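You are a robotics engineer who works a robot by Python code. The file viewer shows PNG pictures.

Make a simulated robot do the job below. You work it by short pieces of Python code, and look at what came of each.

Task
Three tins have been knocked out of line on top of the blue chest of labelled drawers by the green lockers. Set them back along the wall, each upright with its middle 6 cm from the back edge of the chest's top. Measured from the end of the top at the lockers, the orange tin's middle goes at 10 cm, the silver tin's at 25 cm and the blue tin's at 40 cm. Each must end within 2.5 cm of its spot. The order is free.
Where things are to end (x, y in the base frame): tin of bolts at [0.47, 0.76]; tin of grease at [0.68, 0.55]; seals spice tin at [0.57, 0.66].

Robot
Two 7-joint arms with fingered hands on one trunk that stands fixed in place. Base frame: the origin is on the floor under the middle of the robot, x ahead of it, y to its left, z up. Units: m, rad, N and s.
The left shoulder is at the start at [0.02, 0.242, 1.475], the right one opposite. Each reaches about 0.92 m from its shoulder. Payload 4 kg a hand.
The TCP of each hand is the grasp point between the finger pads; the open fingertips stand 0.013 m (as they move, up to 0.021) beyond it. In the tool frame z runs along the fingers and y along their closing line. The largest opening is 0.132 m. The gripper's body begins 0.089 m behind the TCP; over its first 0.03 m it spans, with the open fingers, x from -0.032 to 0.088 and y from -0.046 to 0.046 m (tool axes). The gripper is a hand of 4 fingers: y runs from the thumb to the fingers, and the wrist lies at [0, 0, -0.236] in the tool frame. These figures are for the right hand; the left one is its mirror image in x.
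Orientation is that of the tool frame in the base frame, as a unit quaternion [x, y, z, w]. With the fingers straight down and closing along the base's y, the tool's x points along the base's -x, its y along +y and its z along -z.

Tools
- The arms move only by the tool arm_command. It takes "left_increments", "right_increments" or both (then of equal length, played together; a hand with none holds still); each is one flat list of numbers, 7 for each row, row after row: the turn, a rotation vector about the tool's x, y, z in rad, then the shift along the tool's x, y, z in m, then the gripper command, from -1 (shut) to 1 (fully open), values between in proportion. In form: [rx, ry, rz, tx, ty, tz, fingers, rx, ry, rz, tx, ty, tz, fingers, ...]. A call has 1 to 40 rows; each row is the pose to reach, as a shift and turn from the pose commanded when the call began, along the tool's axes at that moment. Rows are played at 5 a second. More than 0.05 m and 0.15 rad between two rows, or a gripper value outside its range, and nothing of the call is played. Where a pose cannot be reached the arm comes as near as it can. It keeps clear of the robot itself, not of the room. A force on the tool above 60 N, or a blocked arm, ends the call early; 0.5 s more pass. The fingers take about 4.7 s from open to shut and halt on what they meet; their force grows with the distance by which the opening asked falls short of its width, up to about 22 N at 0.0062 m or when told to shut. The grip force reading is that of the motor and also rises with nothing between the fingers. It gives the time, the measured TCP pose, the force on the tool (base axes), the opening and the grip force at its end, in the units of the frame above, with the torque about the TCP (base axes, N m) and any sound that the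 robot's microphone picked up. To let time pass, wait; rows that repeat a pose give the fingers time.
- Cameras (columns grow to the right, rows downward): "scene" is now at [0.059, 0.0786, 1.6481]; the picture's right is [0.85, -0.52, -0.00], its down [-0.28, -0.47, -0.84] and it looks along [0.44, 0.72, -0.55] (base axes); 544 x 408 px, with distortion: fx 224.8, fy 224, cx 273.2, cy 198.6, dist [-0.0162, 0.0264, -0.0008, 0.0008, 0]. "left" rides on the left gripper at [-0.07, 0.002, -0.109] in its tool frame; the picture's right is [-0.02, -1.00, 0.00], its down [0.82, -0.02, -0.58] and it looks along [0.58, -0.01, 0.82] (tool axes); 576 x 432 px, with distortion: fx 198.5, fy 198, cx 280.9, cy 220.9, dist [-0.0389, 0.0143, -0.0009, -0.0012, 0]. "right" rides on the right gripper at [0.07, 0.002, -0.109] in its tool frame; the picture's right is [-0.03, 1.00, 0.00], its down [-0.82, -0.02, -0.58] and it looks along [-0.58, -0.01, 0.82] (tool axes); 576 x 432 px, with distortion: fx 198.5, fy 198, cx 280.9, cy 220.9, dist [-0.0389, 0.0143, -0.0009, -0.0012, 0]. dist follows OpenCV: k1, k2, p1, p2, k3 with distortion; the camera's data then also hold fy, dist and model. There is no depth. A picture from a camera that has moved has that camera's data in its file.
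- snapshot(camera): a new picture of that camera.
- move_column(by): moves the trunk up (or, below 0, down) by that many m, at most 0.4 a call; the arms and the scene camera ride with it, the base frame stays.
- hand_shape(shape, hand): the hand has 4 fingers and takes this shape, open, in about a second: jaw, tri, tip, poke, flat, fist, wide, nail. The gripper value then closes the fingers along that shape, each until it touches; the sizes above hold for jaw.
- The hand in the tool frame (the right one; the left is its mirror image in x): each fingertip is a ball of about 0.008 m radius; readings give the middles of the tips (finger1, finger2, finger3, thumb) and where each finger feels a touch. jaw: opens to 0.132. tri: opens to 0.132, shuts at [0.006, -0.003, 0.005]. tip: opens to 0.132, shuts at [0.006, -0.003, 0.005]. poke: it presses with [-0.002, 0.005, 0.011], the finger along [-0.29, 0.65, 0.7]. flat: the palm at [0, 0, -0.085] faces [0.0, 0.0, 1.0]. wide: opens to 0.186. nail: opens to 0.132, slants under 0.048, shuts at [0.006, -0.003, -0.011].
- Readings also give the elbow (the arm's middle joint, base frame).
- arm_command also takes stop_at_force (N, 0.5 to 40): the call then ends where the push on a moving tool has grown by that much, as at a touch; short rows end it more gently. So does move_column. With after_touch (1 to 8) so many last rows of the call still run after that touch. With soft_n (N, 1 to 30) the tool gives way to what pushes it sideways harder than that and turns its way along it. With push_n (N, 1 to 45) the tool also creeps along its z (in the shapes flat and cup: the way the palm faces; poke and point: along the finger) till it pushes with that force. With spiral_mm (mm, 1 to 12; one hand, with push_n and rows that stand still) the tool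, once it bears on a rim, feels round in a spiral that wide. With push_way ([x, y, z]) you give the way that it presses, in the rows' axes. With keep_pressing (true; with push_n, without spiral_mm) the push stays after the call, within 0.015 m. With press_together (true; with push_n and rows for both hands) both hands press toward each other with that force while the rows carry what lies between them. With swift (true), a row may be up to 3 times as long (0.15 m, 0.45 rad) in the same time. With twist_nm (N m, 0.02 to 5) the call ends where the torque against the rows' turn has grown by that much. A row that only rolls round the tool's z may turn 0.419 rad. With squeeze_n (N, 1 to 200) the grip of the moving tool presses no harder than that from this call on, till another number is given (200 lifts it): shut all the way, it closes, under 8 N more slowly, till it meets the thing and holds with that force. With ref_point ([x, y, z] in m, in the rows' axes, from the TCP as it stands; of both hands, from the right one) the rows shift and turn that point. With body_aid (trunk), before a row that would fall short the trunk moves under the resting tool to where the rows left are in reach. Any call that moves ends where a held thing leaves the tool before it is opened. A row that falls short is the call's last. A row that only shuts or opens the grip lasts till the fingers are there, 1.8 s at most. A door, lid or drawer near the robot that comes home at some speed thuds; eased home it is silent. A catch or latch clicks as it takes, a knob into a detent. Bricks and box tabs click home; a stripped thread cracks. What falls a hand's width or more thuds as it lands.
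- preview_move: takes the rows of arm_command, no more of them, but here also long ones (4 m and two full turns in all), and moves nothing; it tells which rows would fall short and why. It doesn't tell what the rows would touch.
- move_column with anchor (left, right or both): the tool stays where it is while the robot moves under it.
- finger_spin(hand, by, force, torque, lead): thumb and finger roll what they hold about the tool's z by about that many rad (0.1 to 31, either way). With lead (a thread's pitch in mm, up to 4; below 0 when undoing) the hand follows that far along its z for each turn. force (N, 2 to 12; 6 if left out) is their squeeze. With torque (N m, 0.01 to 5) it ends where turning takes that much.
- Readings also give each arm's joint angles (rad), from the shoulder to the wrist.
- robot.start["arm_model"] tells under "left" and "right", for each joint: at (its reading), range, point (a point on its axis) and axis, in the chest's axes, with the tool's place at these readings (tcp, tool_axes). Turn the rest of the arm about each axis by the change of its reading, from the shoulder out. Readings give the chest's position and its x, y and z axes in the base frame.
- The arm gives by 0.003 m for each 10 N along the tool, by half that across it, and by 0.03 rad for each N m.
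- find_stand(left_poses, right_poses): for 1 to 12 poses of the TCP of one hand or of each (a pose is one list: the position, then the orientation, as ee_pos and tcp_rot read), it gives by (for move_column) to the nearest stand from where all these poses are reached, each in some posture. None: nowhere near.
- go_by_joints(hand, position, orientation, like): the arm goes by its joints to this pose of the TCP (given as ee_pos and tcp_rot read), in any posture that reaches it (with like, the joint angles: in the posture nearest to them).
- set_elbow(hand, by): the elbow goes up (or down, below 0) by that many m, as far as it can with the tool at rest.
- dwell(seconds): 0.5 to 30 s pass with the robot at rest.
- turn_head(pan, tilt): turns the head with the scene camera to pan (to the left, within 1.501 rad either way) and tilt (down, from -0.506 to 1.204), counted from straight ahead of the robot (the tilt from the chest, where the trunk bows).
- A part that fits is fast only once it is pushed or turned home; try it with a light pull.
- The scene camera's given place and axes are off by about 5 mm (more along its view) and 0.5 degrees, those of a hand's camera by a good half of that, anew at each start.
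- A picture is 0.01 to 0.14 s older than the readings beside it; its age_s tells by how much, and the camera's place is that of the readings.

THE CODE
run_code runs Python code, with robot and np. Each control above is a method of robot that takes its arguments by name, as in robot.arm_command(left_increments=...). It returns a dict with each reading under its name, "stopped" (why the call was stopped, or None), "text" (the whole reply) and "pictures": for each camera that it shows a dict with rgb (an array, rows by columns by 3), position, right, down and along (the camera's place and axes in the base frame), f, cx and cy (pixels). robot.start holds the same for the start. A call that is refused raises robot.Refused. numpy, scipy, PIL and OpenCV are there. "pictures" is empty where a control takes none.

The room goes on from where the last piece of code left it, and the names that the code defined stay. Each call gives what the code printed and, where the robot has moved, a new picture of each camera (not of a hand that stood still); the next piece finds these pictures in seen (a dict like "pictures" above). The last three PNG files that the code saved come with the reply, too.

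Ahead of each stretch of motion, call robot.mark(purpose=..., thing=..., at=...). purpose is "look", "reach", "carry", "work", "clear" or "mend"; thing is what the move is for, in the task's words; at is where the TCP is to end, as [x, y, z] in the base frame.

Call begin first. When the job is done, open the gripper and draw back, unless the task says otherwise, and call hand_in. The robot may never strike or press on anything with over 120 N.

Request:
begin()

```text
The code runs in /workdir/runs/start0.
clock: 0.0
left_ee_pos: [0.2729, 0.2919, 1.5419]
left_tcp_rot: [-0.001, 1.0, -0.001, 0.0]
left_contact_force: [0.2, -0.1, -0.6]
left_wrist_torque: [-0.01, 0.0, -0.03]
left_width: 0.1318
left_grasp_force: 0.1
left_shape: jaw
left_fingertips: [[-0.0181, 0.074, 0.0047], [0.0178, 0.0738, 0.0048], [0.0179, -0.0738, 0.0042], [-0.0183, -0.0742, 0.0049]]
left_joint angles: [0.063, 2.26, 0.618, 2.08, -0.641, 1.693, -0.789]
left_elbow: [0.0311, 0.5039, 1.7174]
right_ee_pos: [0.3202, 0.0638, 1.5246]
right_tcp_rot: [0.0, 1.0, 0.0, 0.0]
right_contact_force: [-0.1, -0.1, -1.2]
right_wrist_torque: [-0.04, 0.0, 0.02]
right_width: 0.132
right_grasp_force: 0.0
right_shape: jaw
right_fingertips: [[0.0185, 0.0736, 0.005], [-0.0174, 0.074, 0.0043], [-0.0182, -0.0743, 0.005], [0.019, -0.0742, 0.005]]
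right_joint angles: [2.423, 0.129, -1.669, 1.611, -0.728, 1.573, 3.009]
right_elbow: [0.2556, -0.2573, 1.7411]
trunk travel left (down, up): [-0.7, 0.055]
chest position: [0.0013, -0.0008, 1.474]
chest axes: [[1.0, 0.0, -0.0015], [0.0, 1.0, 0.0], [0.0015, 0.0, 1.0]]
head pan, tilt: [1.025, 0.578]
at 0 s; pictures: scene, right, left
```

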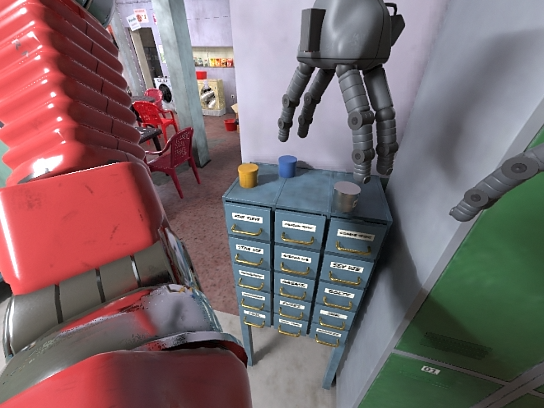

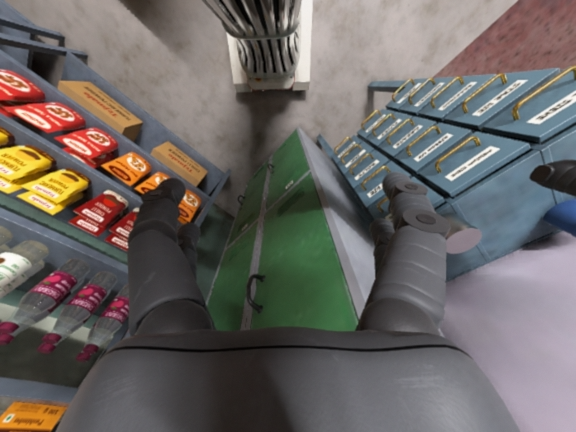

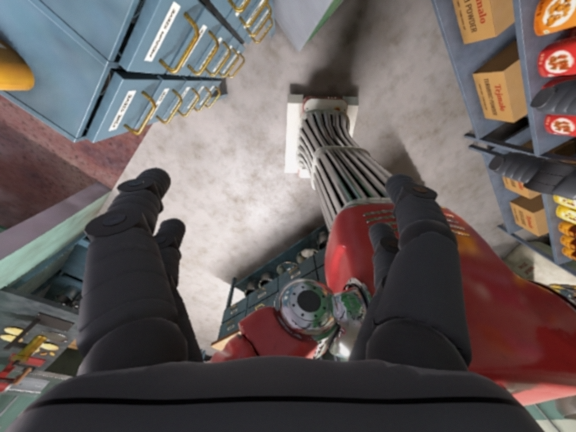

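```python
from PIL import Image
import cv2
s=robot.start
print(s.keys())
for k,p in s['pictures'].items():
    print(k,{a:b for a,b in p.items() if a!='rgb'})
print(s['arm_model'])
im=Image.fromarray(s['pictures']['scene']['rgb'])
im.crop((210,130,410,280)).resize((1400,1050),Image.BICUBIC).save('a.png')
im.resize((1360,1020),Image.BICUBIC).save('b.png')
```

```text
dict_keys(['stopped', 'text', 'clock', 'left_ee_pos', 'left_tcp_rot', 'left_contact_force', 'left_wrist_torque', 'left_width', 'left_grasp_force', 'left_shape', 'left_fingertips', 'left_joint angles', 'left_elbow', 'right_ee_pos', 'right_tcp_rot', 'right_contact_force', 'right_wrist_torque', 'right_width', 'right_grasp_force', 'right_shape', 'right_fingertips', 'right_joint angles', 'right_elbow', 'trunk travel left (down, up)', 'chest position', 'chest axes', 'head pan, tilt', 'pictures', 'arm_model'])
scene {'position': array([0.059 , 0.0786, 1.6481]), 'right': array([ 8.541e-01, -5.202e-01, -4.000e-04]), 'down': array([-0.2847, -0.4669, -0.8372]), 'along': array([ 0.4353,  0.7152, -0.5469]), 'f': 224.8, 'cx': 273.2, 'cy': 198.6, 'fy': 224.0, 'dist': array([-0.0162,  0.0264, -0.0008,  0.0008,  0.    ]), 'model': 'radial', 'age_s': 0.047}
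right {'position': array([0.2507, 0.0653, 1.6337]), 'right': array([ 2.520e-02,  9.997e-01, -4.000e-04]), 'down': array([ 0.8163, -0.0203,  0.5774]), 'along': array([ 0.5772, -0.0149, -0.8165]), 'f': 198.5, 'cx': 280.9, 'cy': 220.9, 'fy': 198.0, 'dist': array([-0.0389,  0.0143, -0.0009, -0.0012,  0.    ]), 'model': 'radial', 'age_s': 0.018}
left {'position': array([0.3428, 0.2933, 1.6508]), 'right': array([ 2.450e-02, -9.997e-01,  9.000e-04]), 'down': array([-0.817 , -0.0195,  0.5764]), 'along': array([-0.5761, -0.0148, -0.8172]), 'f': 198.5, 'cx': 280.9, 'cy': 220.9, 'fy': 198.0, 'dist': array([-0.0389,  0.0143, -0.0009, -0.0012,  0.    ]), 'model': 'radial', 'age_s': 0.033}
{'left': {'at': [0.06213, 2.25985, 0.61802, 2.08008, -0.64001, 1.69367, -0.78924], 'range': [[-1.15192, 2.96706], [-0.40143, 2.56563], [-2.56563, 2.56563], [0.03491, 2.51327], [-2.86234, 2.86234], [-2.00713, 2.00713], [-3.00197, 3.00197]], 'point': [[0.0193, 0.1704, 0.0015], [0.0193, 0.2423, 0.0015], [0.015, 0.3242, 0.0688], [0.0294, 0.5039, 0.2412], [0.1138, 0.4462, 0.2788], [0.2703, 0.2913, 0.3065], [0.2705, 0.2913, 0.2515]], 'axis': [[0.0, -1.0, 0.0], [0.998, 0.0, 0.0626], [0.0398, -0.7718, -0.6346], [0.6176, 0.5182, -0.5916], [-0.7052, 0.6979, -0.1248], [0.7033, 0.7109, 0.0012], [-0.0025, 0.0008, 1.0]], 'slides': [False, False, False, False, False, False, False], 'tcp': [0.2709, 0.2911, 0.0702], 'tool_axes': [[-1.0, -0.0014, -0.0025], [-0.0014, 1.0, -0.0008], [0.0025, -0.0008, -1.0]]}, 'right': {'at': [2.42339, 0.12985, -1.66871, 1.61059, -0.7278, 1.57341, 3.00912], 'range': [[-1.15192, 2.96706], [-0.40143, 2.56563], [-2.56563, 2.56563], [0.03491, 2.51327], [-2.86234, 2.86234], [-2.00713, 2.00713], [-3.00197, 3.00197]], 'point': [[0.0193, -0.1705, 0.0015], [0.0193, -0.2425, 0.0015], [0.0884, -0.2562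, 0.0807], [0.2547, -0.2578, 0.2666], [0.2889, -0.1571, 0.29], [0.3182, 0.0629, 0.2907], [0.3183, 0.0629, 0.2357]], 'axis': [[0.0, -1.0, 0.0], [0.7533, 0.0, -0.6577], [0.6521, -0.1295, 0.7469], [-0.7414, 0.0969, 0.6641], [0.1323, 0.9912, 0.0031], [-0.9912, 0.1323, -0.0015], [0.0016, 0.0004, -1.0]], 'slides': [False, False, False, False, False, False, False], 'tcp': [0.3186, 0.063, 0.0544], 'tool_axes': [[-1.0, 0.0002, -0.0016], [0.0002, 1.0, 0.0004], [0.0016, 0.0004, -1.0]]}}
at 0 s; pictures: a.png, b.png
```

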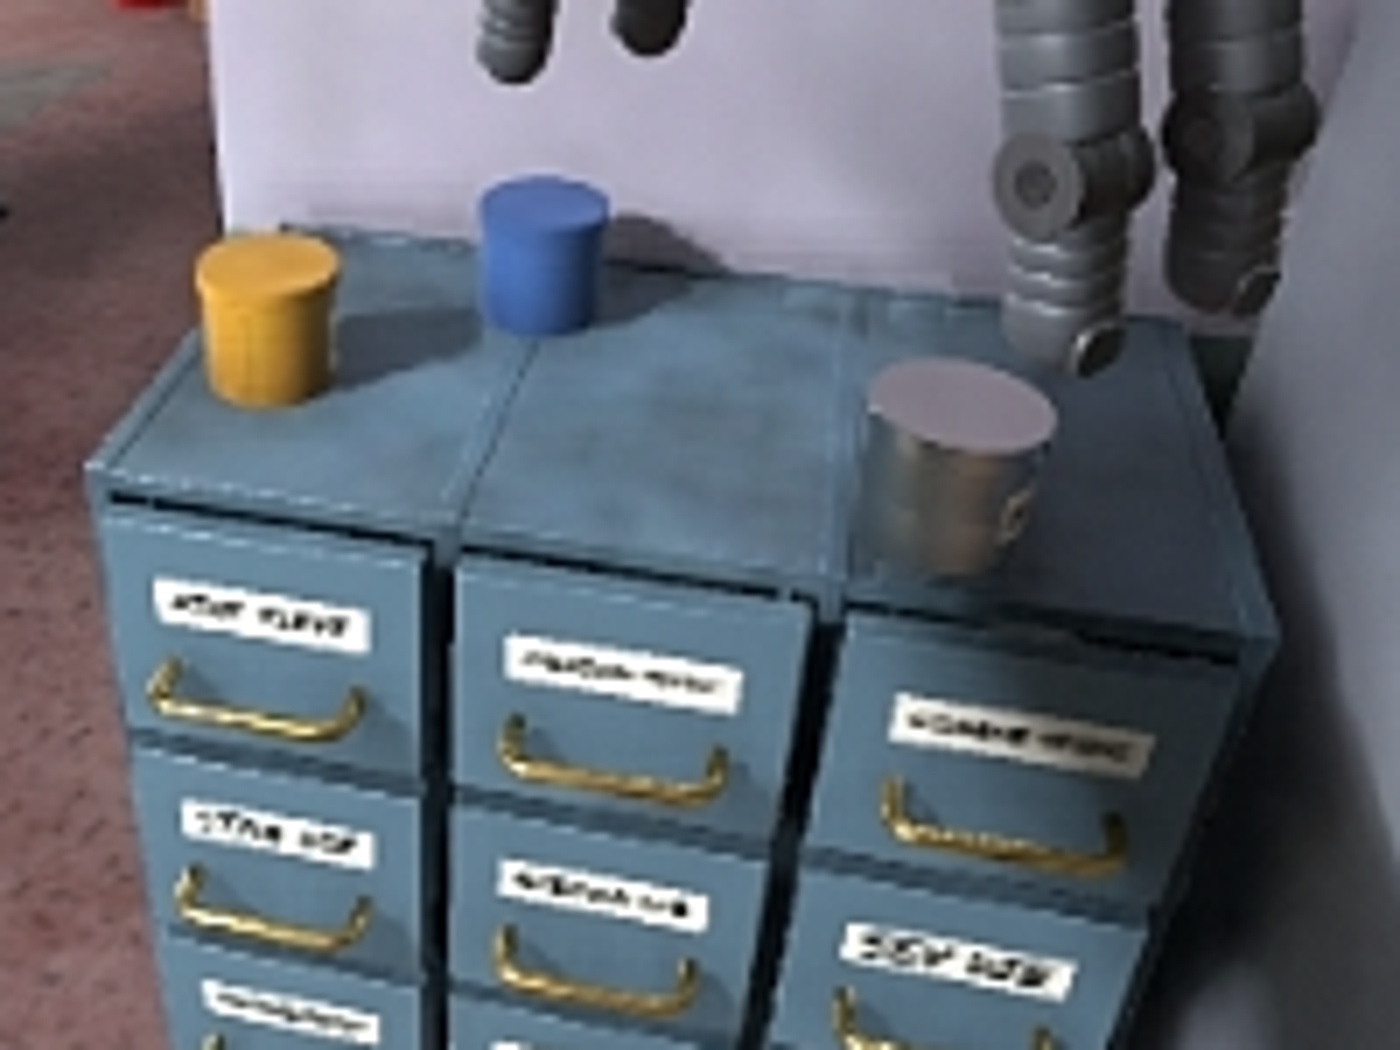

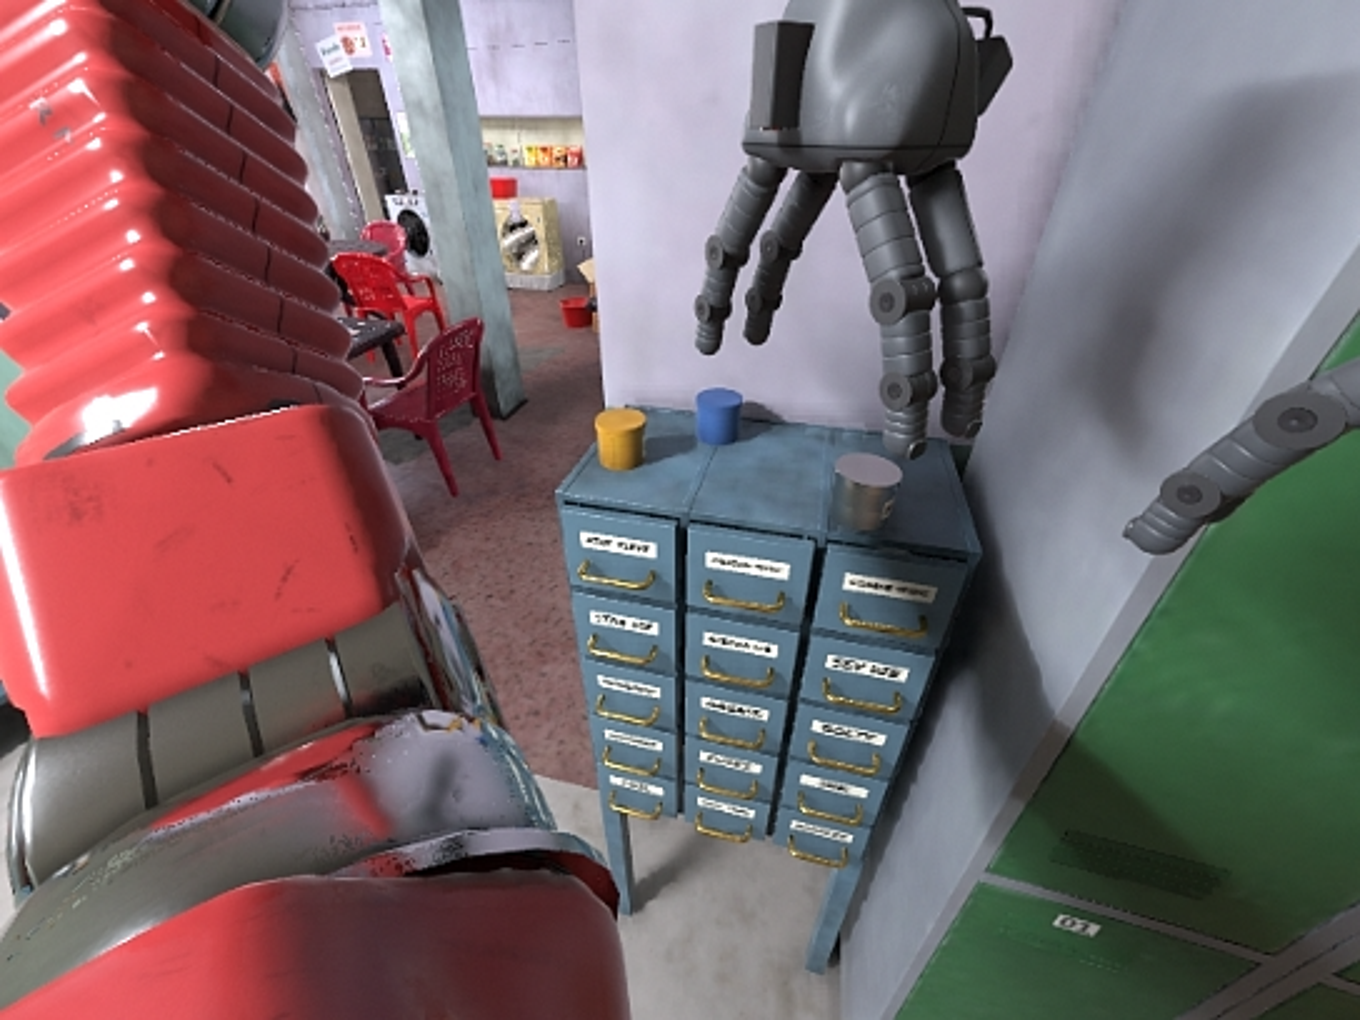

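```python
P0=s['pictures']
def crop(p,box,k,name):
    Image.fromarray(p['rgb']).crop(box).resize(((box[2]-box[0])*k,(box[3]-box[1])*k),Image.BICUBIC).save(name)
crop(P0['right'],(300,40,576,320),4,'a.png')
crop(P0['left'],(0,0,300,160),5,'b.png')
def ray(p,u,v):
    K=np.array([[p['f'],0,p['cx']],[0,p['fy'],p['cy']],[0,0,1]])
    x=cv2.undistortPointsIter(np.array([[[u,v]]],float),K,np.array(p['dist']),None,None,(3,100,1e-9))[0,0]
    d=x[0]*np.array(p['right'])+x[1]*np.array(p['down'])+np.array(p['along'])
    return np.array(p['position']),d/np.linalg.norm(d)
def onz(p,u,v,z):
    o,d=ray(p,u,v); return o+d*(z-o[2])/d[2]
def proj(p,X):
    X=np.atleast_2d(np.array(X,float))-p['position']
    c=np.stack([X@p['right'],X@p['down'],X@p['along']],1)
    K=np.array([[p['f'],0,p['cx']],[0,p['fy'],p['cy']],[0,0,1]])
    return cv2.projectPoints(c,np.zeros(3),np.zeros(3),K,np.array(p['dist']))[0][:,0]
def tri(rs):
    A=np.zeros((3,3));b=np.zeros(3)
    for o,d in rs:
        M=np.eye(3)-np.outer(d,d);A+=M;b+=M@o
    X=np.linalg.solve(A,b)
    return X,[np.linalg.norm(np.cross(X-o,d)) for o,d in rs]
c=lambda u,v:(210+(u+.5)/7-.5,130+(v+.5)/7-.5)
for z in (1.0,1.1,1.15,1.2,1.25):
    print(z,[np.round(onz(P0['scene'],*c(*q),z)[:2],3) for q in [(85,465),(1280,635),(1182,320),(280,225)]])
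print(onz(P0['scene'],627/2.5,912/2.5,0),onz(P0['scene'],815/2.5,972/2.5,0))
```

```text
1.0 [array([0.352, 1.092]), array([0.947, 0.484]), array([1.278, 0.811]), array([0.681, 1.421])]
1.1 [array([0.307, 0.936]), array([0.81 , 0.422]), array([1.09 , 0.698]), array([0.585, 1.214])]
1.15 [array([0.284, 0.857]), array([0.742, 0.39 ]), array([0.996, 0.642]), array([0.537, 1.11 ])]
1.2 [array([0.261, 0.779]), array([0.673, 0.359]), array([0.902, 0.585]), array([0.489, 1.006])]
1.25 [array([0.239, 0.701]), array([0.605, 0.328]), array([0.808, 0.529]), array([0.441, 0.903])]
[0.25318471 0.67039376 0.        ] [0.57510314 0.33796745 0.        ]
at 0 s; pictures: a.png, b.png
```

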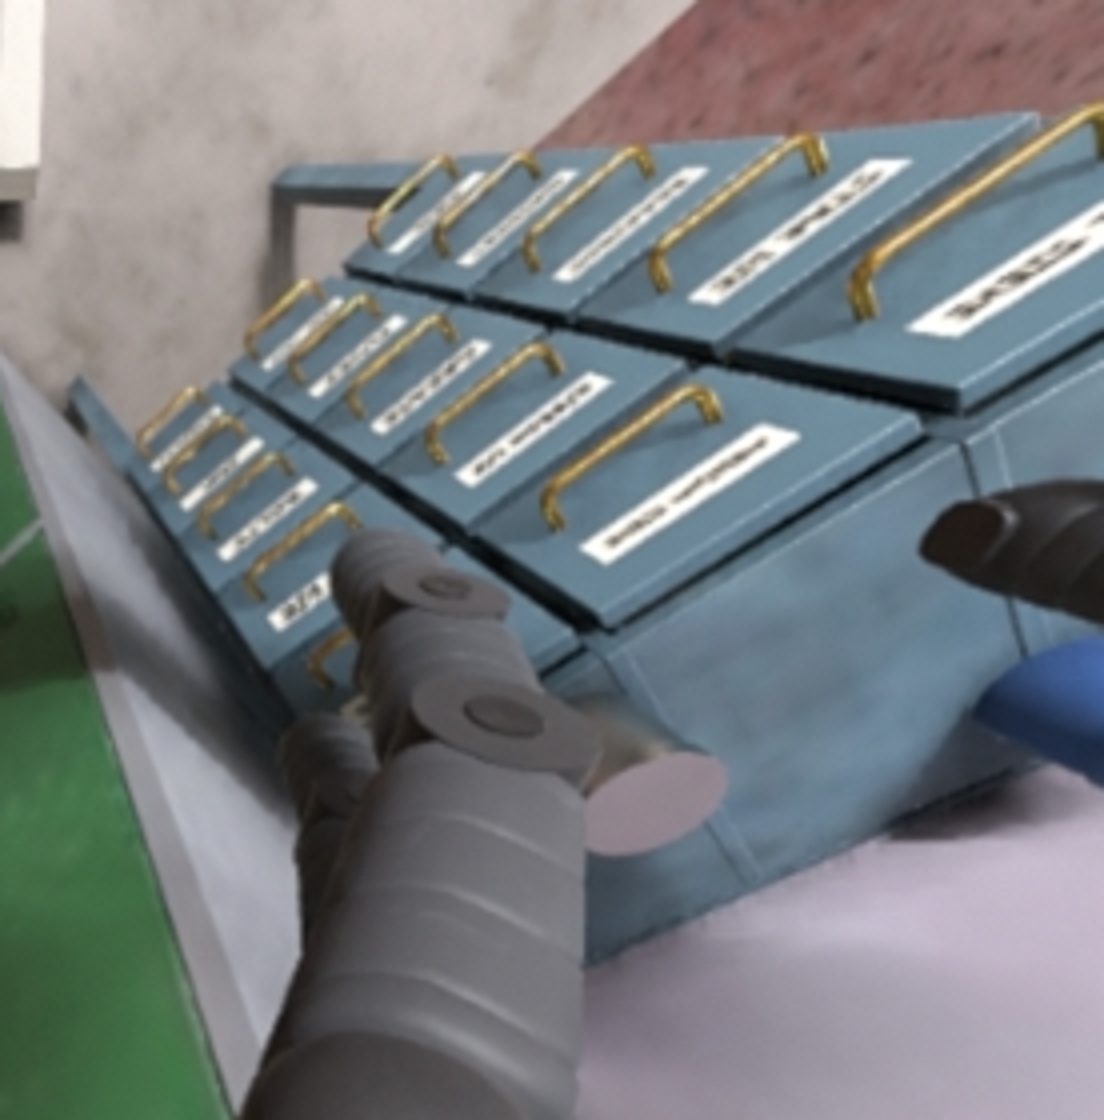

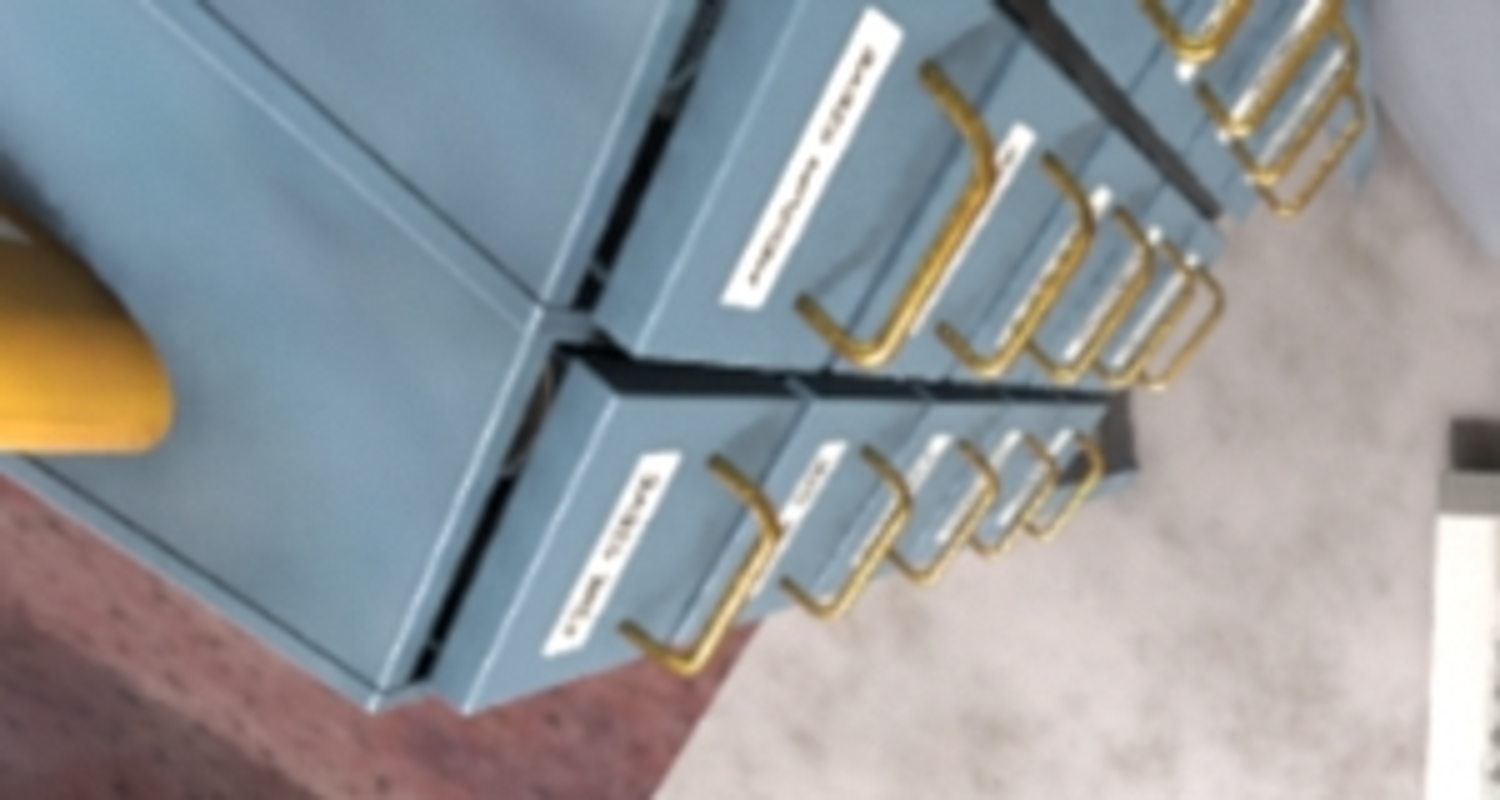

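```python
cl=lambda u,v:((u+.5)/5-.5,(v+.5)/5-.5)
cr=lambda u,v:(300+(u+.5)/4-.5,40+(v+.5)/4-.5)
S,L,Rr=P0['scene'],P0['left'],P0['right']
print(tri([ray(S,*c(87,464)),ray(L,*cl(372,708))]))
print(tri([ray(S,*c(452,510)),ray(L,*cl(543,308)),ray(Rr,*cr(965,440))]))
print(tri([ray(S,*c(452,510)),ray(L,*cl(543,308))]))
print('label',tri([ray(S,*c(510,636)),ray(L,*cl(722,303)),ray(Rr,*cr(800,436))]))
print('label',tri([ray(S,*c(742,669)),ray(L,*cl(872,8)),ray(Rr,*cr(603,564))]))
print('silver top',tri([ray(S,*c(962,405)),ray(Rr,*cr(648,803))]))
for z in (1.24,1.25,1.26,1.27,1.28):
    C=[onz(S,*c(*q),z)[:2] for q in [(87,464),(1280,635),(1182,320),(280,225)]]
    u=(C[3]-C[2]);W=np.linalg.norm(u);u/=W;n=np.array([-u[1],u[0]])
    print(z,np.round(C,3).tolist(),W,u,[np.round(C[2]+u*a+n*.06,3) for a in (.1,.25,.4)])
```

```text
(array([0.24026363, 0.69785434, 1.25012109]), [np.float64(0.0020851116749705154), np.float64(0.002085111674970568)])
(array([0.36648329, 0.57189409, 1.24858068]), [np.float64(0.0055933298033430095), np.float64(0.0015823045084146145), np.float64(0.00420165537679228)])
(array([0.36419384, 0.56925693, 1.25432602]), [np.float64(0.0031917718715435716), np.float64(0.00319177187154348)])
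label (array([0.37369136, 0.53761546, 1.20208975]), [np.float64(0.0011398916901572526), np.float64(0.0016879606057762634), np.float64(0.0026022847981232345)])
label (array([0.44594447, 0.46268193, 1.20423702]), [np.float64(0.0016905243234332423), np.float64(0.001067756059489948), np.float64(0.0020295284305761486)])
silver top (array([0.53695888, 0.44992988, 1.31682249]), [np.float64(0.0005169282393762691), np.float64(0.0005169282393761432)])
1.24 [[0.245, 0.717], [0.618, 0.334], [0.827, 0.54], [0.451, 0.924]] 0.537221820894084 [-0.69994313  0.71419858] [array([0.714, 0.569]), array([0.609, 0.677]), array([0.504, 0.784])]
1.25 [[0.24, 0.701], [0.605, 0.328], [0.808, 0.529], [0.441, 0.903]] 0.5240578458660494 [-0.69994313  0.71419858] [array([0.695, 0.558]), array([0.59 , 0.665]), array([0.485, 0.772])]
1.26 [[0.235, 0.686], [0.591, 0.322], [0.789, 0.517], [0.431, 0.882]] 0.5108938708380151 [-0.69994313  0.71419858] [array([0.676, 0.547]), array([0.571, 0.654]), array([0.466, 0.761])]
1.27 [[0.231, 0.67], [0.577, 0.315], [0.77, 0.506], [0.422, 0.862]] 0.4977298958099806 [-0.69994313  0.71419858] [array([0.657, 0.535]), array([0.552, 0.643]), array([0.447, 0.75 ])]
1.28 [[0.226, 0.655], [0.563, 0.309], [0.751, 0.495], [0.412, 0.841]] 0.4845659207819462 [-0.69994313  0.71419858] [array([0.638, 0.524]), array([0.533, 0.631]), array([0.428, 0.738])]
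at 0 s; pictures: none, as the robot has not moved
```

```python
from scipy.optimize import least_squares
ZT=1.255
def circ(x,y,z,r,n=72):
    a=np.linspace(0,2*np.pi,n,endpoint=False);return np.stack([x+r*np.cos(a),y+r*np.sin(a),np.full(n,z)],1)
def fit(p,top,bot,x0,dr=0.0,z=None):
    z=z or ZT
    def f(q):
        x,y,h,r=q
        return [np.linalg.norm(onz(p,*t,z+h)[:2]-[x,y])-r for t in top]+[np.linalg.norm(onz(p,*t,z)[:2]-[x,y])-(r-dr) for t in bot]
    r=least_squares(f,x0);return r.x,np.round(r.fun,4)
T={}
T['o']=fit(S,[c(*q) for q in [(197,264),(340,262),(268,234),(268,292),(220,243),(318,283)]],[c(*q) for q in [(212,388),(265,408),(300,402),(328,383)]],[.33,.76,.06,.03],.002)
T['b']=fit(S,[c(*q) for q in [(479,202),(609,205),(544,177),(544,230)]],[c(*q) for q in [(487,318),(538,336),(570,331),(593,316)]],[.48,.76,.06,.03],.002)
T['s']=fit(S,[c(*q) for q in [(867,393),(1057,420),(950,358),(975,454),(1020,376),(900,433)]],[c(*q) for q in [(862,535),(900,563),(950,576),(995,566)]],[.54,.45,.06,.03],0)
print(T)
def overlay(p,box,k,cyls,name,lines=()):
    im=np.array(Image.fromarray(p['rgb']).crop(box).resize(((box[2]-box[0])*k,(box[3]-box[1])*k),Image.BICUBIC))
    tf=lambda X:((proj(p,X)+.5-box[:2])*k-.5)
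    for x,y,z0,h,r in cyls:
        for z in (z0,z0+h):
            cv2.polylines(im,[tf(circ(x,y,z,r)).round().astype(np.int32)],True,(255,0,0),1)
    for a,b in lines:
        cv2.polylines(im,[tf(np.linspace(a,b,20)).round().astype(np.int32)],False,(0,255,0),1)
    Image.fromarray(im).save(name)
cy=[(t[0][0],t[0][1],ZT,t[0][2],t[0][3]) for t in T.values()]
overlay(S,(210,130,410,280),7,cy,'a.png')
overlay(Rr,(400,150,576,300),6,cy,'b.png')
overlay(L,(0,0,150,150),6,cy[:1],'c.png')
```

```text
{'o': (array([0.34973133, 0.72500389, 0.06308493, 0.0341354 ]), array([-0.0005,  0.0021, -0.0002, -0.0013,  0.    ,  0.0013,  0.0006,
        0.0013, -0.0005, -0.0026])), 'b': (array([0.50838434, 0.71762258, 0.0621325 , 0.03446167]), array([-0.0007,  0.0005,  0.001 ,  0.0011, -0.0009,  0.0013, -0.0006,
       -0.0017])), 's': (array([0.5411019 , 0.45379356, 0.05995843, 0.03928316]), array([-0.0005, -0.0011,  0.0011,  0.0012,  0.0003,  0.0004, -0.002 ,
        0.0005,  0.0021, -0.0019]))}
at 0 s; pictures: a.png, b.png, c.png
```

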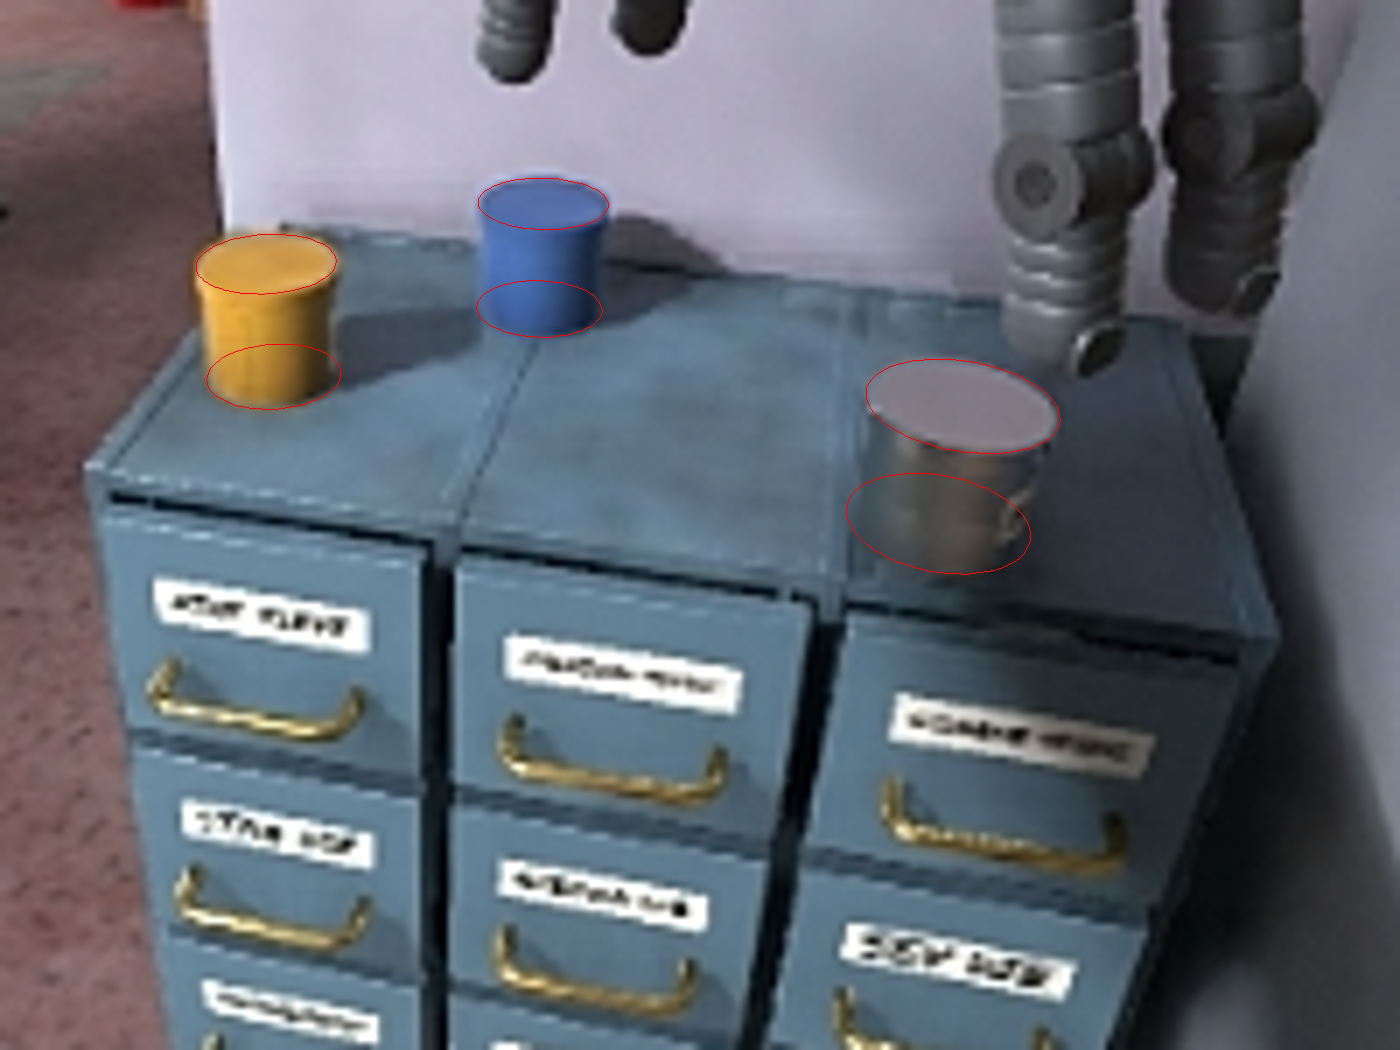

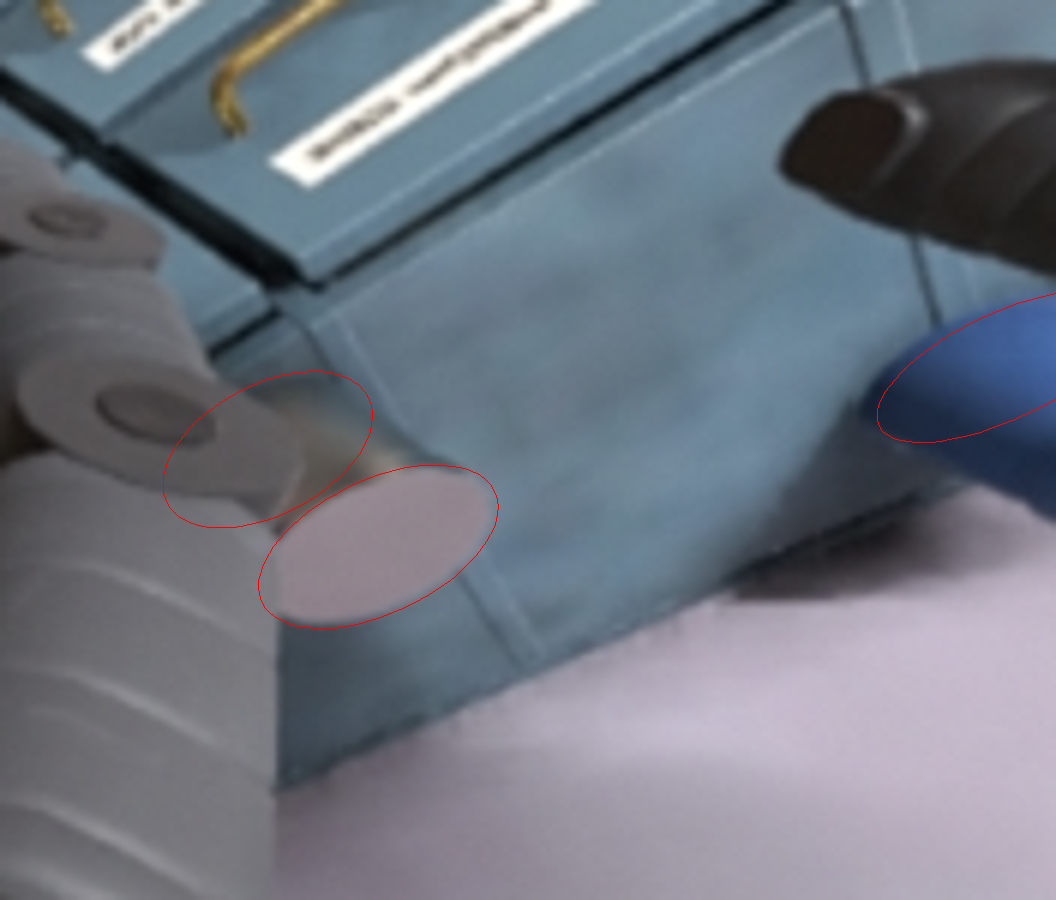

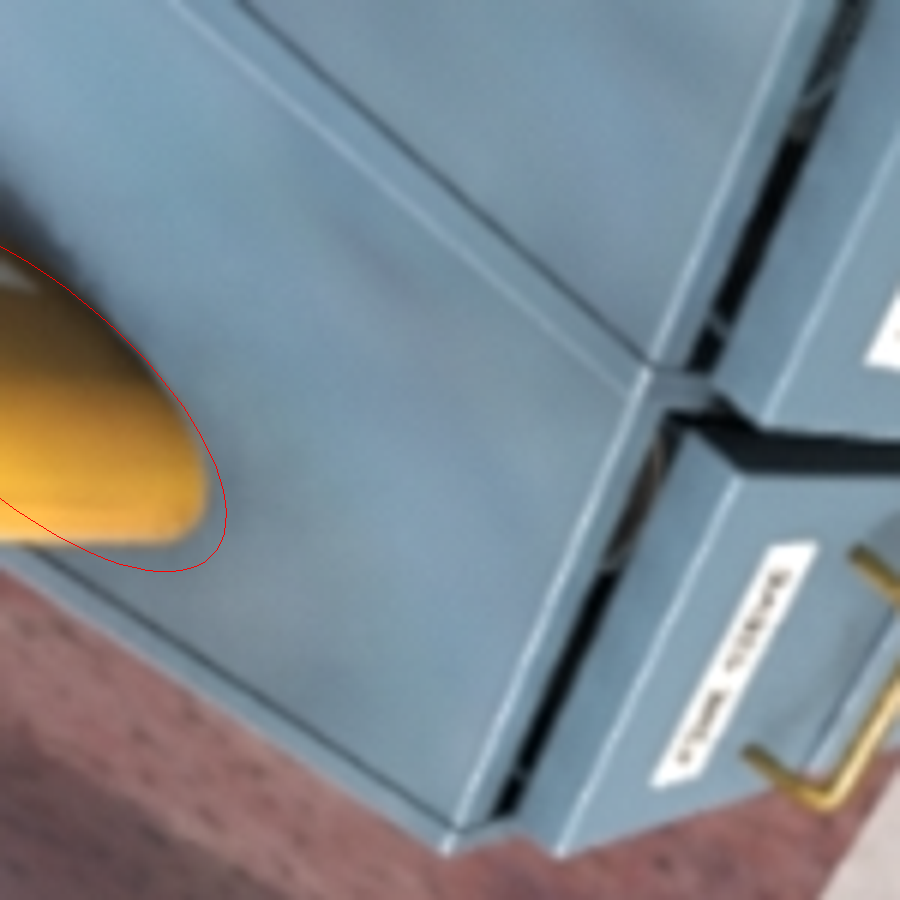

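```python
from scipy.spatial.transform import Rotation as R, Slerp
O=np.array([.796,.521,0]);U=np.array([-.70,.7142,0]);N=np.array([-.7142,-.70,0]);Z=np.array([0,0,1.])
un=lambda X:np.round([(np.r_[X[:2],0]-O)@U,(np.r_[X[:2],0]-O)@N],3)
print('locker corner',un(onz(Rr,299,128,0)),un(onz(L,301,51,0)))
def orient(t):
    z=-N*np.sin(t)-Z*np.cos(t); y=U.copy(); x=np.cross(y,z)
    if x@N<0: y=-y;x=-x
    return R.from_matrix(np.stack([x,y,z],1))
RG=orient(np.radians(35));print(RG.as_matrix().round(3))
AZ=RG.as_matrix()[:,2]
cmd={'p':np.array(s['left_ee_pos']),'R':R.from_quat(s['left_tcp_rot']),'g':1.0}
gv=lambda w:2*w/.132-1
def path(pts,R1=None,g=None,v=.032,blend=.03,hold=0,w=.11):
    P=[cmd['p']]+[np.array(p,float) for p in pts]
    D=[P[0]]
    for i in range(1,len(P)-1):
        a,b,c_=P[i-1],P[i],P[i+1]
        r=min(blend,np.linalg.norm(a-b)*.5,np.linalg.norm(c_-b)*.5)
        p0=b+(a-b)/np.linalg.norm(a-b)*r;p2=b+(c_-b)/np.linalg.norm(c_-b)*r
        D+=[(1-t)**2*p0+2*t*(1-t)*b+t*t*p2 for t in np.linspace(0,1,12)]
    D=np.array(D+[P[-1]]);sl=np.r_[0,np.cumsum(np.linalg.norm(np.diff(D,axis=0),axis=1)+1e-9)]
    R1=cmd['R'] if R1 is None else R1
    rv=(cmd['R'].inv()*R1).as_rotvec()
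    n=int(max(3,np.ceil(sl[-1]/v)+2,np.ceil(np.linalg.norm(rv)/w)+2))
    sp=np.array([min(1,(i+1)/3,(n-i)/3) for i in range(n)]);fr=np.cumsum(sp)/sp.sum()
    g=cmd['g'] if g is None else g
    rows=[]
    for f in fr:
        p=np.array([np.interp(f*sl[-1],sl,D[:,k]) for k in range(3)])
        rows.append([*(rv*f),*cmd['R'].inv().apply(p-cmd['p']),g])
    rows+=[rows[-1]]*hold
    return [float(x) for r in rows for x in r],{'p':P[-1],'R':R1,'g':g}
def show(r):
    print({k:r[k] for k in r if k.startswith('left') or k in('stopped','clock','chest position')})
def go(pts,R1=None,g=None,v=.032,blend=.03,hold=0,**kw):
    rows,new=path(pts,R1,g,v,blend,hold)
    r=robot.arm_command(left_increments=rows,**kw)
    cmd.update(new)
    if r['stopped']: cmd['p']=np.array(r['left_ee_pos']);cmd['R']=R.from_quat(r['left_tcp_rot'])
    show(r);return r
HG=ZT+.038
tin={k:np.array([t[0][0],t[0][1],HG]) for k,t in T.items()}
goal={'b':np.array([.471,.763,HG]),'o':np.array([.681,.550,HG]),'s':np.array([.574,.657,HG])}
print({k:un(v) for k,v in tin.items()},{k:un(v) for k,v in goal.items()})
q=RG.as_quat().tolist()
print(robot.find_stand(left_poses=[list(map(float,p))+q for p in list(tin.values())+list(goal.values())])['text'])
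rows,_=path([tin['b']-AZ*.11],RG,gv(.108))
rv=(cmd['R'].inv()*RG).as_rotvec()
for p in [tin['b'],goal['b'],goal['b']-AZ*.1,tin['o'],goal['o'],tin['s']-AZ*.1,tin['s'],goal['s']]:
    rows+=[*map(float,rv),*map(float,cmd['R'].inv().apply(p-cmd['p'])),.6]
print(len(rows)/7,robot.preview_move(left_increments=rows)['text'])
```

```text
locker corner [-0.054  0.41 ] [-0.06   0.446]
[[-0.585 -0.7    0.41 ]
 [-0.573  0.714  0.401]
 [-0.574 -0.    -0.819]]
{'o': array([0.458, 0.176]), 'b': array([0.342, 0.068]), 's': array([0.13 , 0.229])} {'b': array([0.4  , 0.063]), 'o': array([0.101, 0.062]), 's': array([0.253, 0.063])}
by: 0.0
25.0 every row is in reach
left fingertips at the last pose, as now bent (base frame): [[0.534, 0.722, 1.301], [0.513, 0.701, 1.28], [0.617, 0.595, 1.28], [0.638, 0.616, 1.301]]
at 0 s; pictures: scene
```

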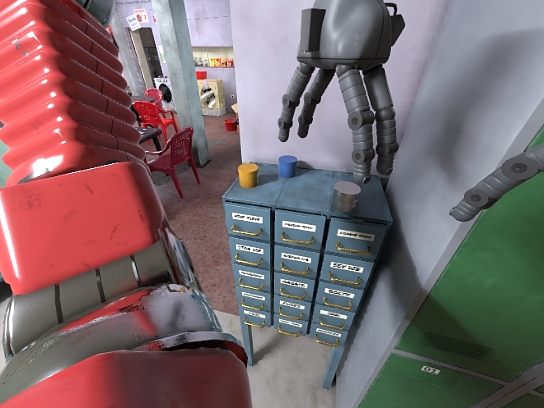

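```python
robot.mark(purpose="reach",thing="blue tin (tin of bolts)",at=tin['b'].round(3).tolist())
r=go([tin['b']-AZ*.10],RG,gv(.108))
```

```text
{'stopped': None, 'clock': 4.5, 'left_ee_pos': [0.4664, 0.6778, 1.3765], 'left_tcp_rot': [-0.358, 0.884, 0.114, 0.278], 'left_contact_force': [0.3, -0.3, 0.9], 'left_wrist_torque': [0.02, 0.0, -0.01], 'left_width': 0.1045, 'left_grasp_force': 0.0, 'left_shape': 'jaw', 'left_fingertips': [[-0.0183, 0.0617, 0.005], [0.0173, 0.0615, 0.005], [0.0185, -0.0621, 0.0054], [-0.0182, -0.062, 0.0051]], 'left_joint angles': [0.129, 1.689, 0.031, 1.698, -1.916, 1.337, -0.646], 'left_elbow': [0.0434, 0.5922, 1.521], "left joints allow a turn about the tool's z of": [2.443, -3.665], 'chest position': [0.0006, -0.0004, 1.4722]}
at 4 s; pictures: scene, left
```

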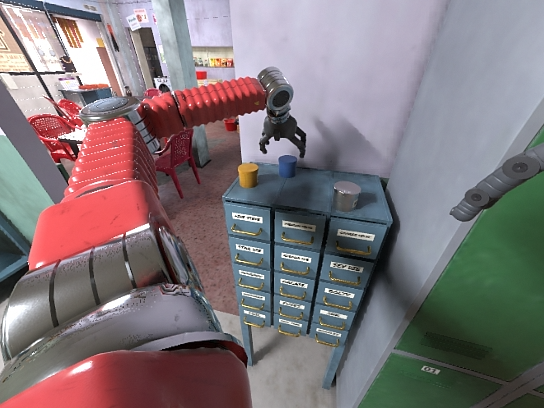

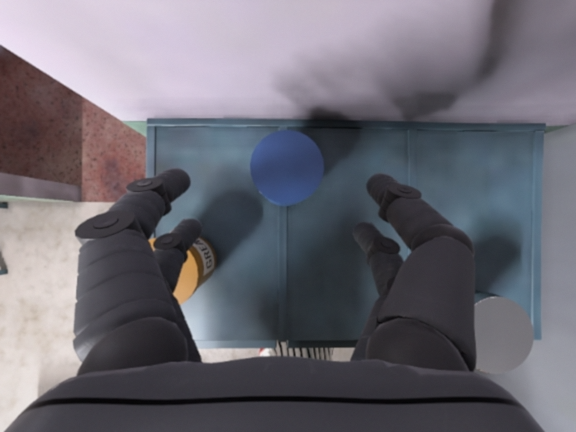

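```python
L1=seen['left'];S1=seen['scene']
print(L1['position'])
overlay(L1,(120,90,570,390),3,cy,'a.png')
crop(S1,(210,130,410,280),7,'b.png')
for nm,a,b in [('BL',(147,118.5),c(280,225)),('BR',(545,123.5),c(1182,320)),('FR',(540.5,339.5),c(1280,635)),('blue',(287,168.5),c(544,203)),('silver',(495,335),c(962,405))]:
    X,e=tri([ray(L1,*a),ray(S,*b)]);print(nm,X.round(4),np.round(e,4),onz(L1,*a,ZT).round(4))
```

```text
[0.4624 0.6723 1.5046]
BL [0.4326 0.8805 1.259 ] [0.0024 0.0024] [0.4338 0.8814 1.255 ]
BR [0.7928 0.5198 1.2578] [0.0002 0.0002] [0.7962 0.5182 1.255 ]
FR [0.5943 0.3232 1.2574] [0.0001 0.0001] [0.5955 0.3199 1.255 ]
blue [0.4991 0.701  1.325 ] [0.0014 0.0014] [0.5151 0.7112 1.255 ]
silver [0.5322 0.4462 1.321 ] [0.0004 0.0004] [0.5579 0.3643 1.255 ]
at 4 s; pictures: a.png, b.png
```

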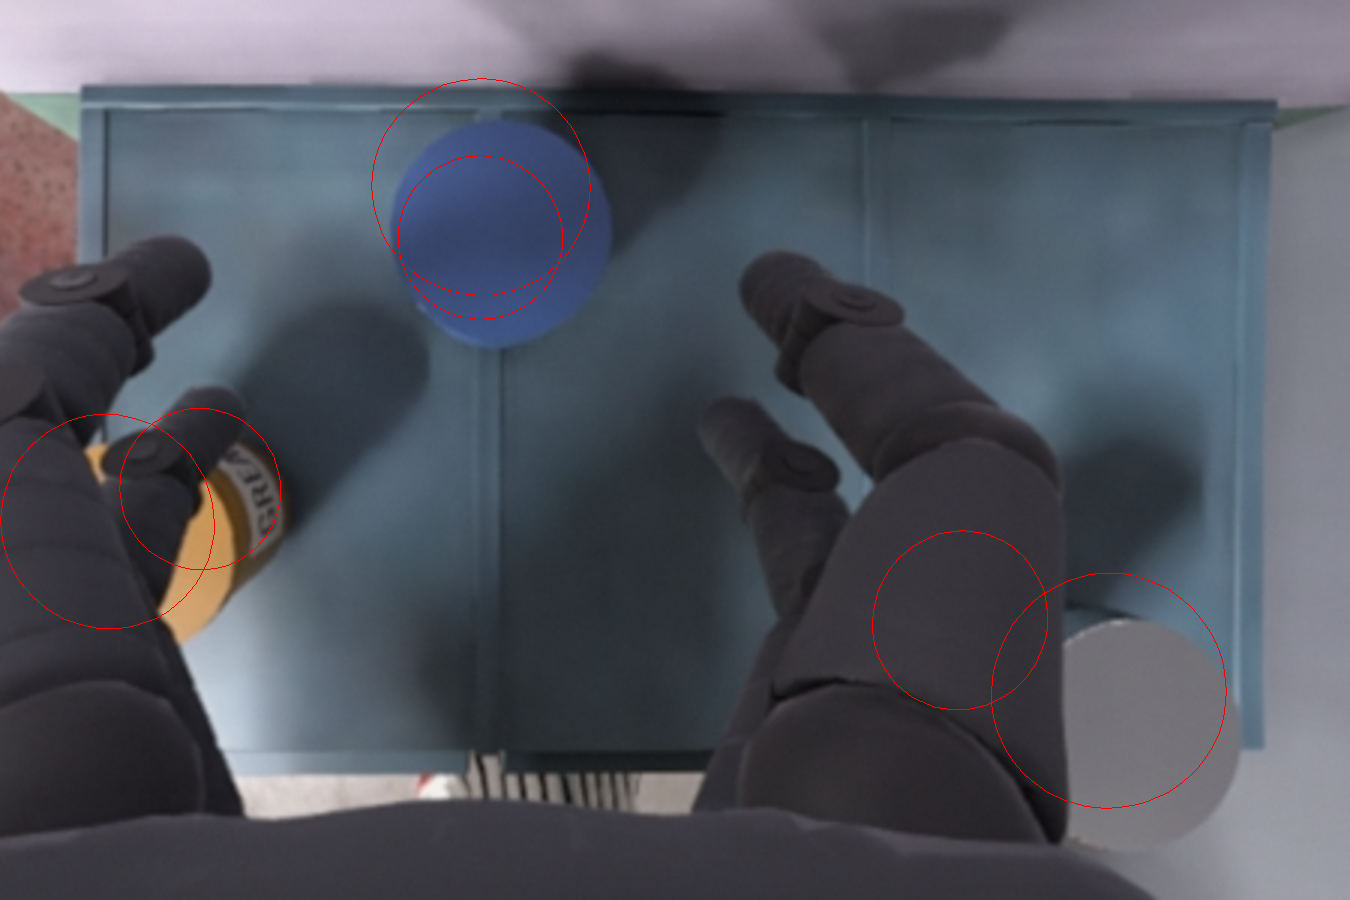

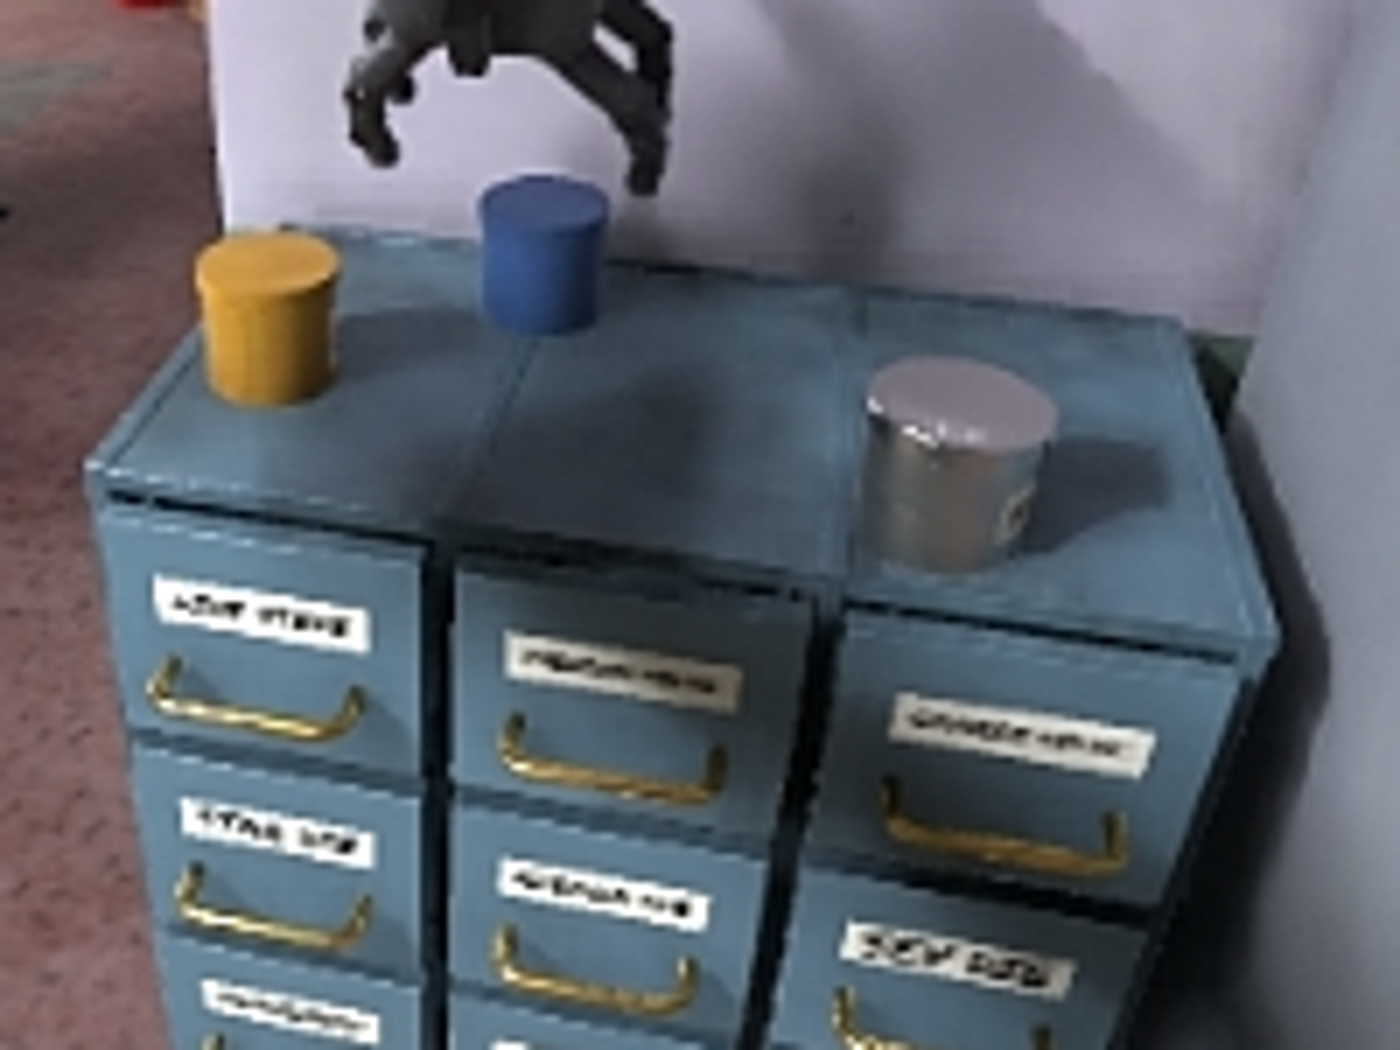

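```python
tips=R.from_quat(r['left_tcp_rot']).apply(r['left_fingertips'])+r['left_ee_pos']
print(((proj(S1,tips)+.5-[210,130])*7-.5).round(0))
print(((proj(L1,tips)+.5-[120,90])*3-.5).round(0))
c3=lambda u,v:(120+(u+.5)/3-.5,90+(v+.5)/3-.5)
def fit2(tops,bots,x0,dr):
    def f(q):
        x,y,z0,z1,r=q
        o=[]
        for p,t in tops:o.append(np.linalg.norm(onz(p,*t,z1)[:2]-[x,y])-r)
        for p,t in bots:o.append(np.linalg.norm(onz(p,*t,z0)[:2]-[x,y])-r+dr)
        return o
    r_=least_squares(f,x0);return r_.x.round(4),r_.fun.round(4)
print(fit2([(S,c(*q)) for q in [(479,202),(609,205),(544,177),(544,230)]]+[(L1,c3(*q)) for q in [(390,233),(612,233),(501,121),(497,347),(422,312),(580,155)]],[(S,c(*q)) for q in [(487,318),(538,336),(570,331),(593,316)]],[.5,.7,1.26,1.32,.034],.002))
print(fit2([(S,c(*q)) for q in [(197,264),(340,262),(268,234),(268,292),(220,243),(318,283)]]+[(L1,c3(*q)) for q in [(235,550),(220,605),(183,642),(210,485),(95,445)]],[(S,c(*q)) for q in [(212,388),(265,408),(300,402),(328,383)]]+[(L1,c3(*q)) for q in [(290,510),(272,460),(275,560)]],[.35,.72,1.26,1.32,.034],.002))
print(fit2([(S,c(*q)) for q in [(867,393),(1057,420),(950,358),(975,454),(1020,376),(900,433)]]+[(L1,c3(*q)) for q in [(1125,620),(1241,735),(1135,851),(1070,641),(1210,815),(1205,650)]],[(S,c(*q)) for q in [(862,535),(900,563),(950,576),(995,566)]],[.53,.45,1.26,1.32,.038],.001))
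```

```text
[[407.  96.]
 [392. 156.]
 [644. 183.]
 [656. 118.]]
[[173. 264.]
 [215. 404.]
 [728. 418.]
 [773. 279.]]
(array([0.4997, 0.7028, 1.2638, 1.3245, 0.0339]), array([ 0.0006, -0.0012,  0.0006,  0.001 , -0.0022,  0.0017,  0.0003,
        0.0009, -0.0012,  0.0014,  0.0005,  0.0016, -0.0011, -0.0031]))
(array([0.3474, 0.7148, 1.2616, 1.323 , 0.035 ]), array([ 0.0002, -0.0013, -0.002 , -0.0022, -0.0002, -0.0012,  0.0023,
        0.001 , -0.0006,  0.0017, -0.0008,  0.0018,  0.0019, -0.001 ,
       -0.0051,  0.0019,  0.0023,  0.0014]))
(array([0.5318, 0.4467, 1.2611, 1.3213, 0.0378]), array([ 0.0002, -0.0002,  0.0019,  0.0018,  0.0012,  0.001 , -0.0002,
       -0.0007, -0.0008, -0.0022, -0.0011,  0.0004, -0.0015,  0.0002,
        0.0017, -0.0015]))
at 4 s; pictures: none, as the robot has not moved
```

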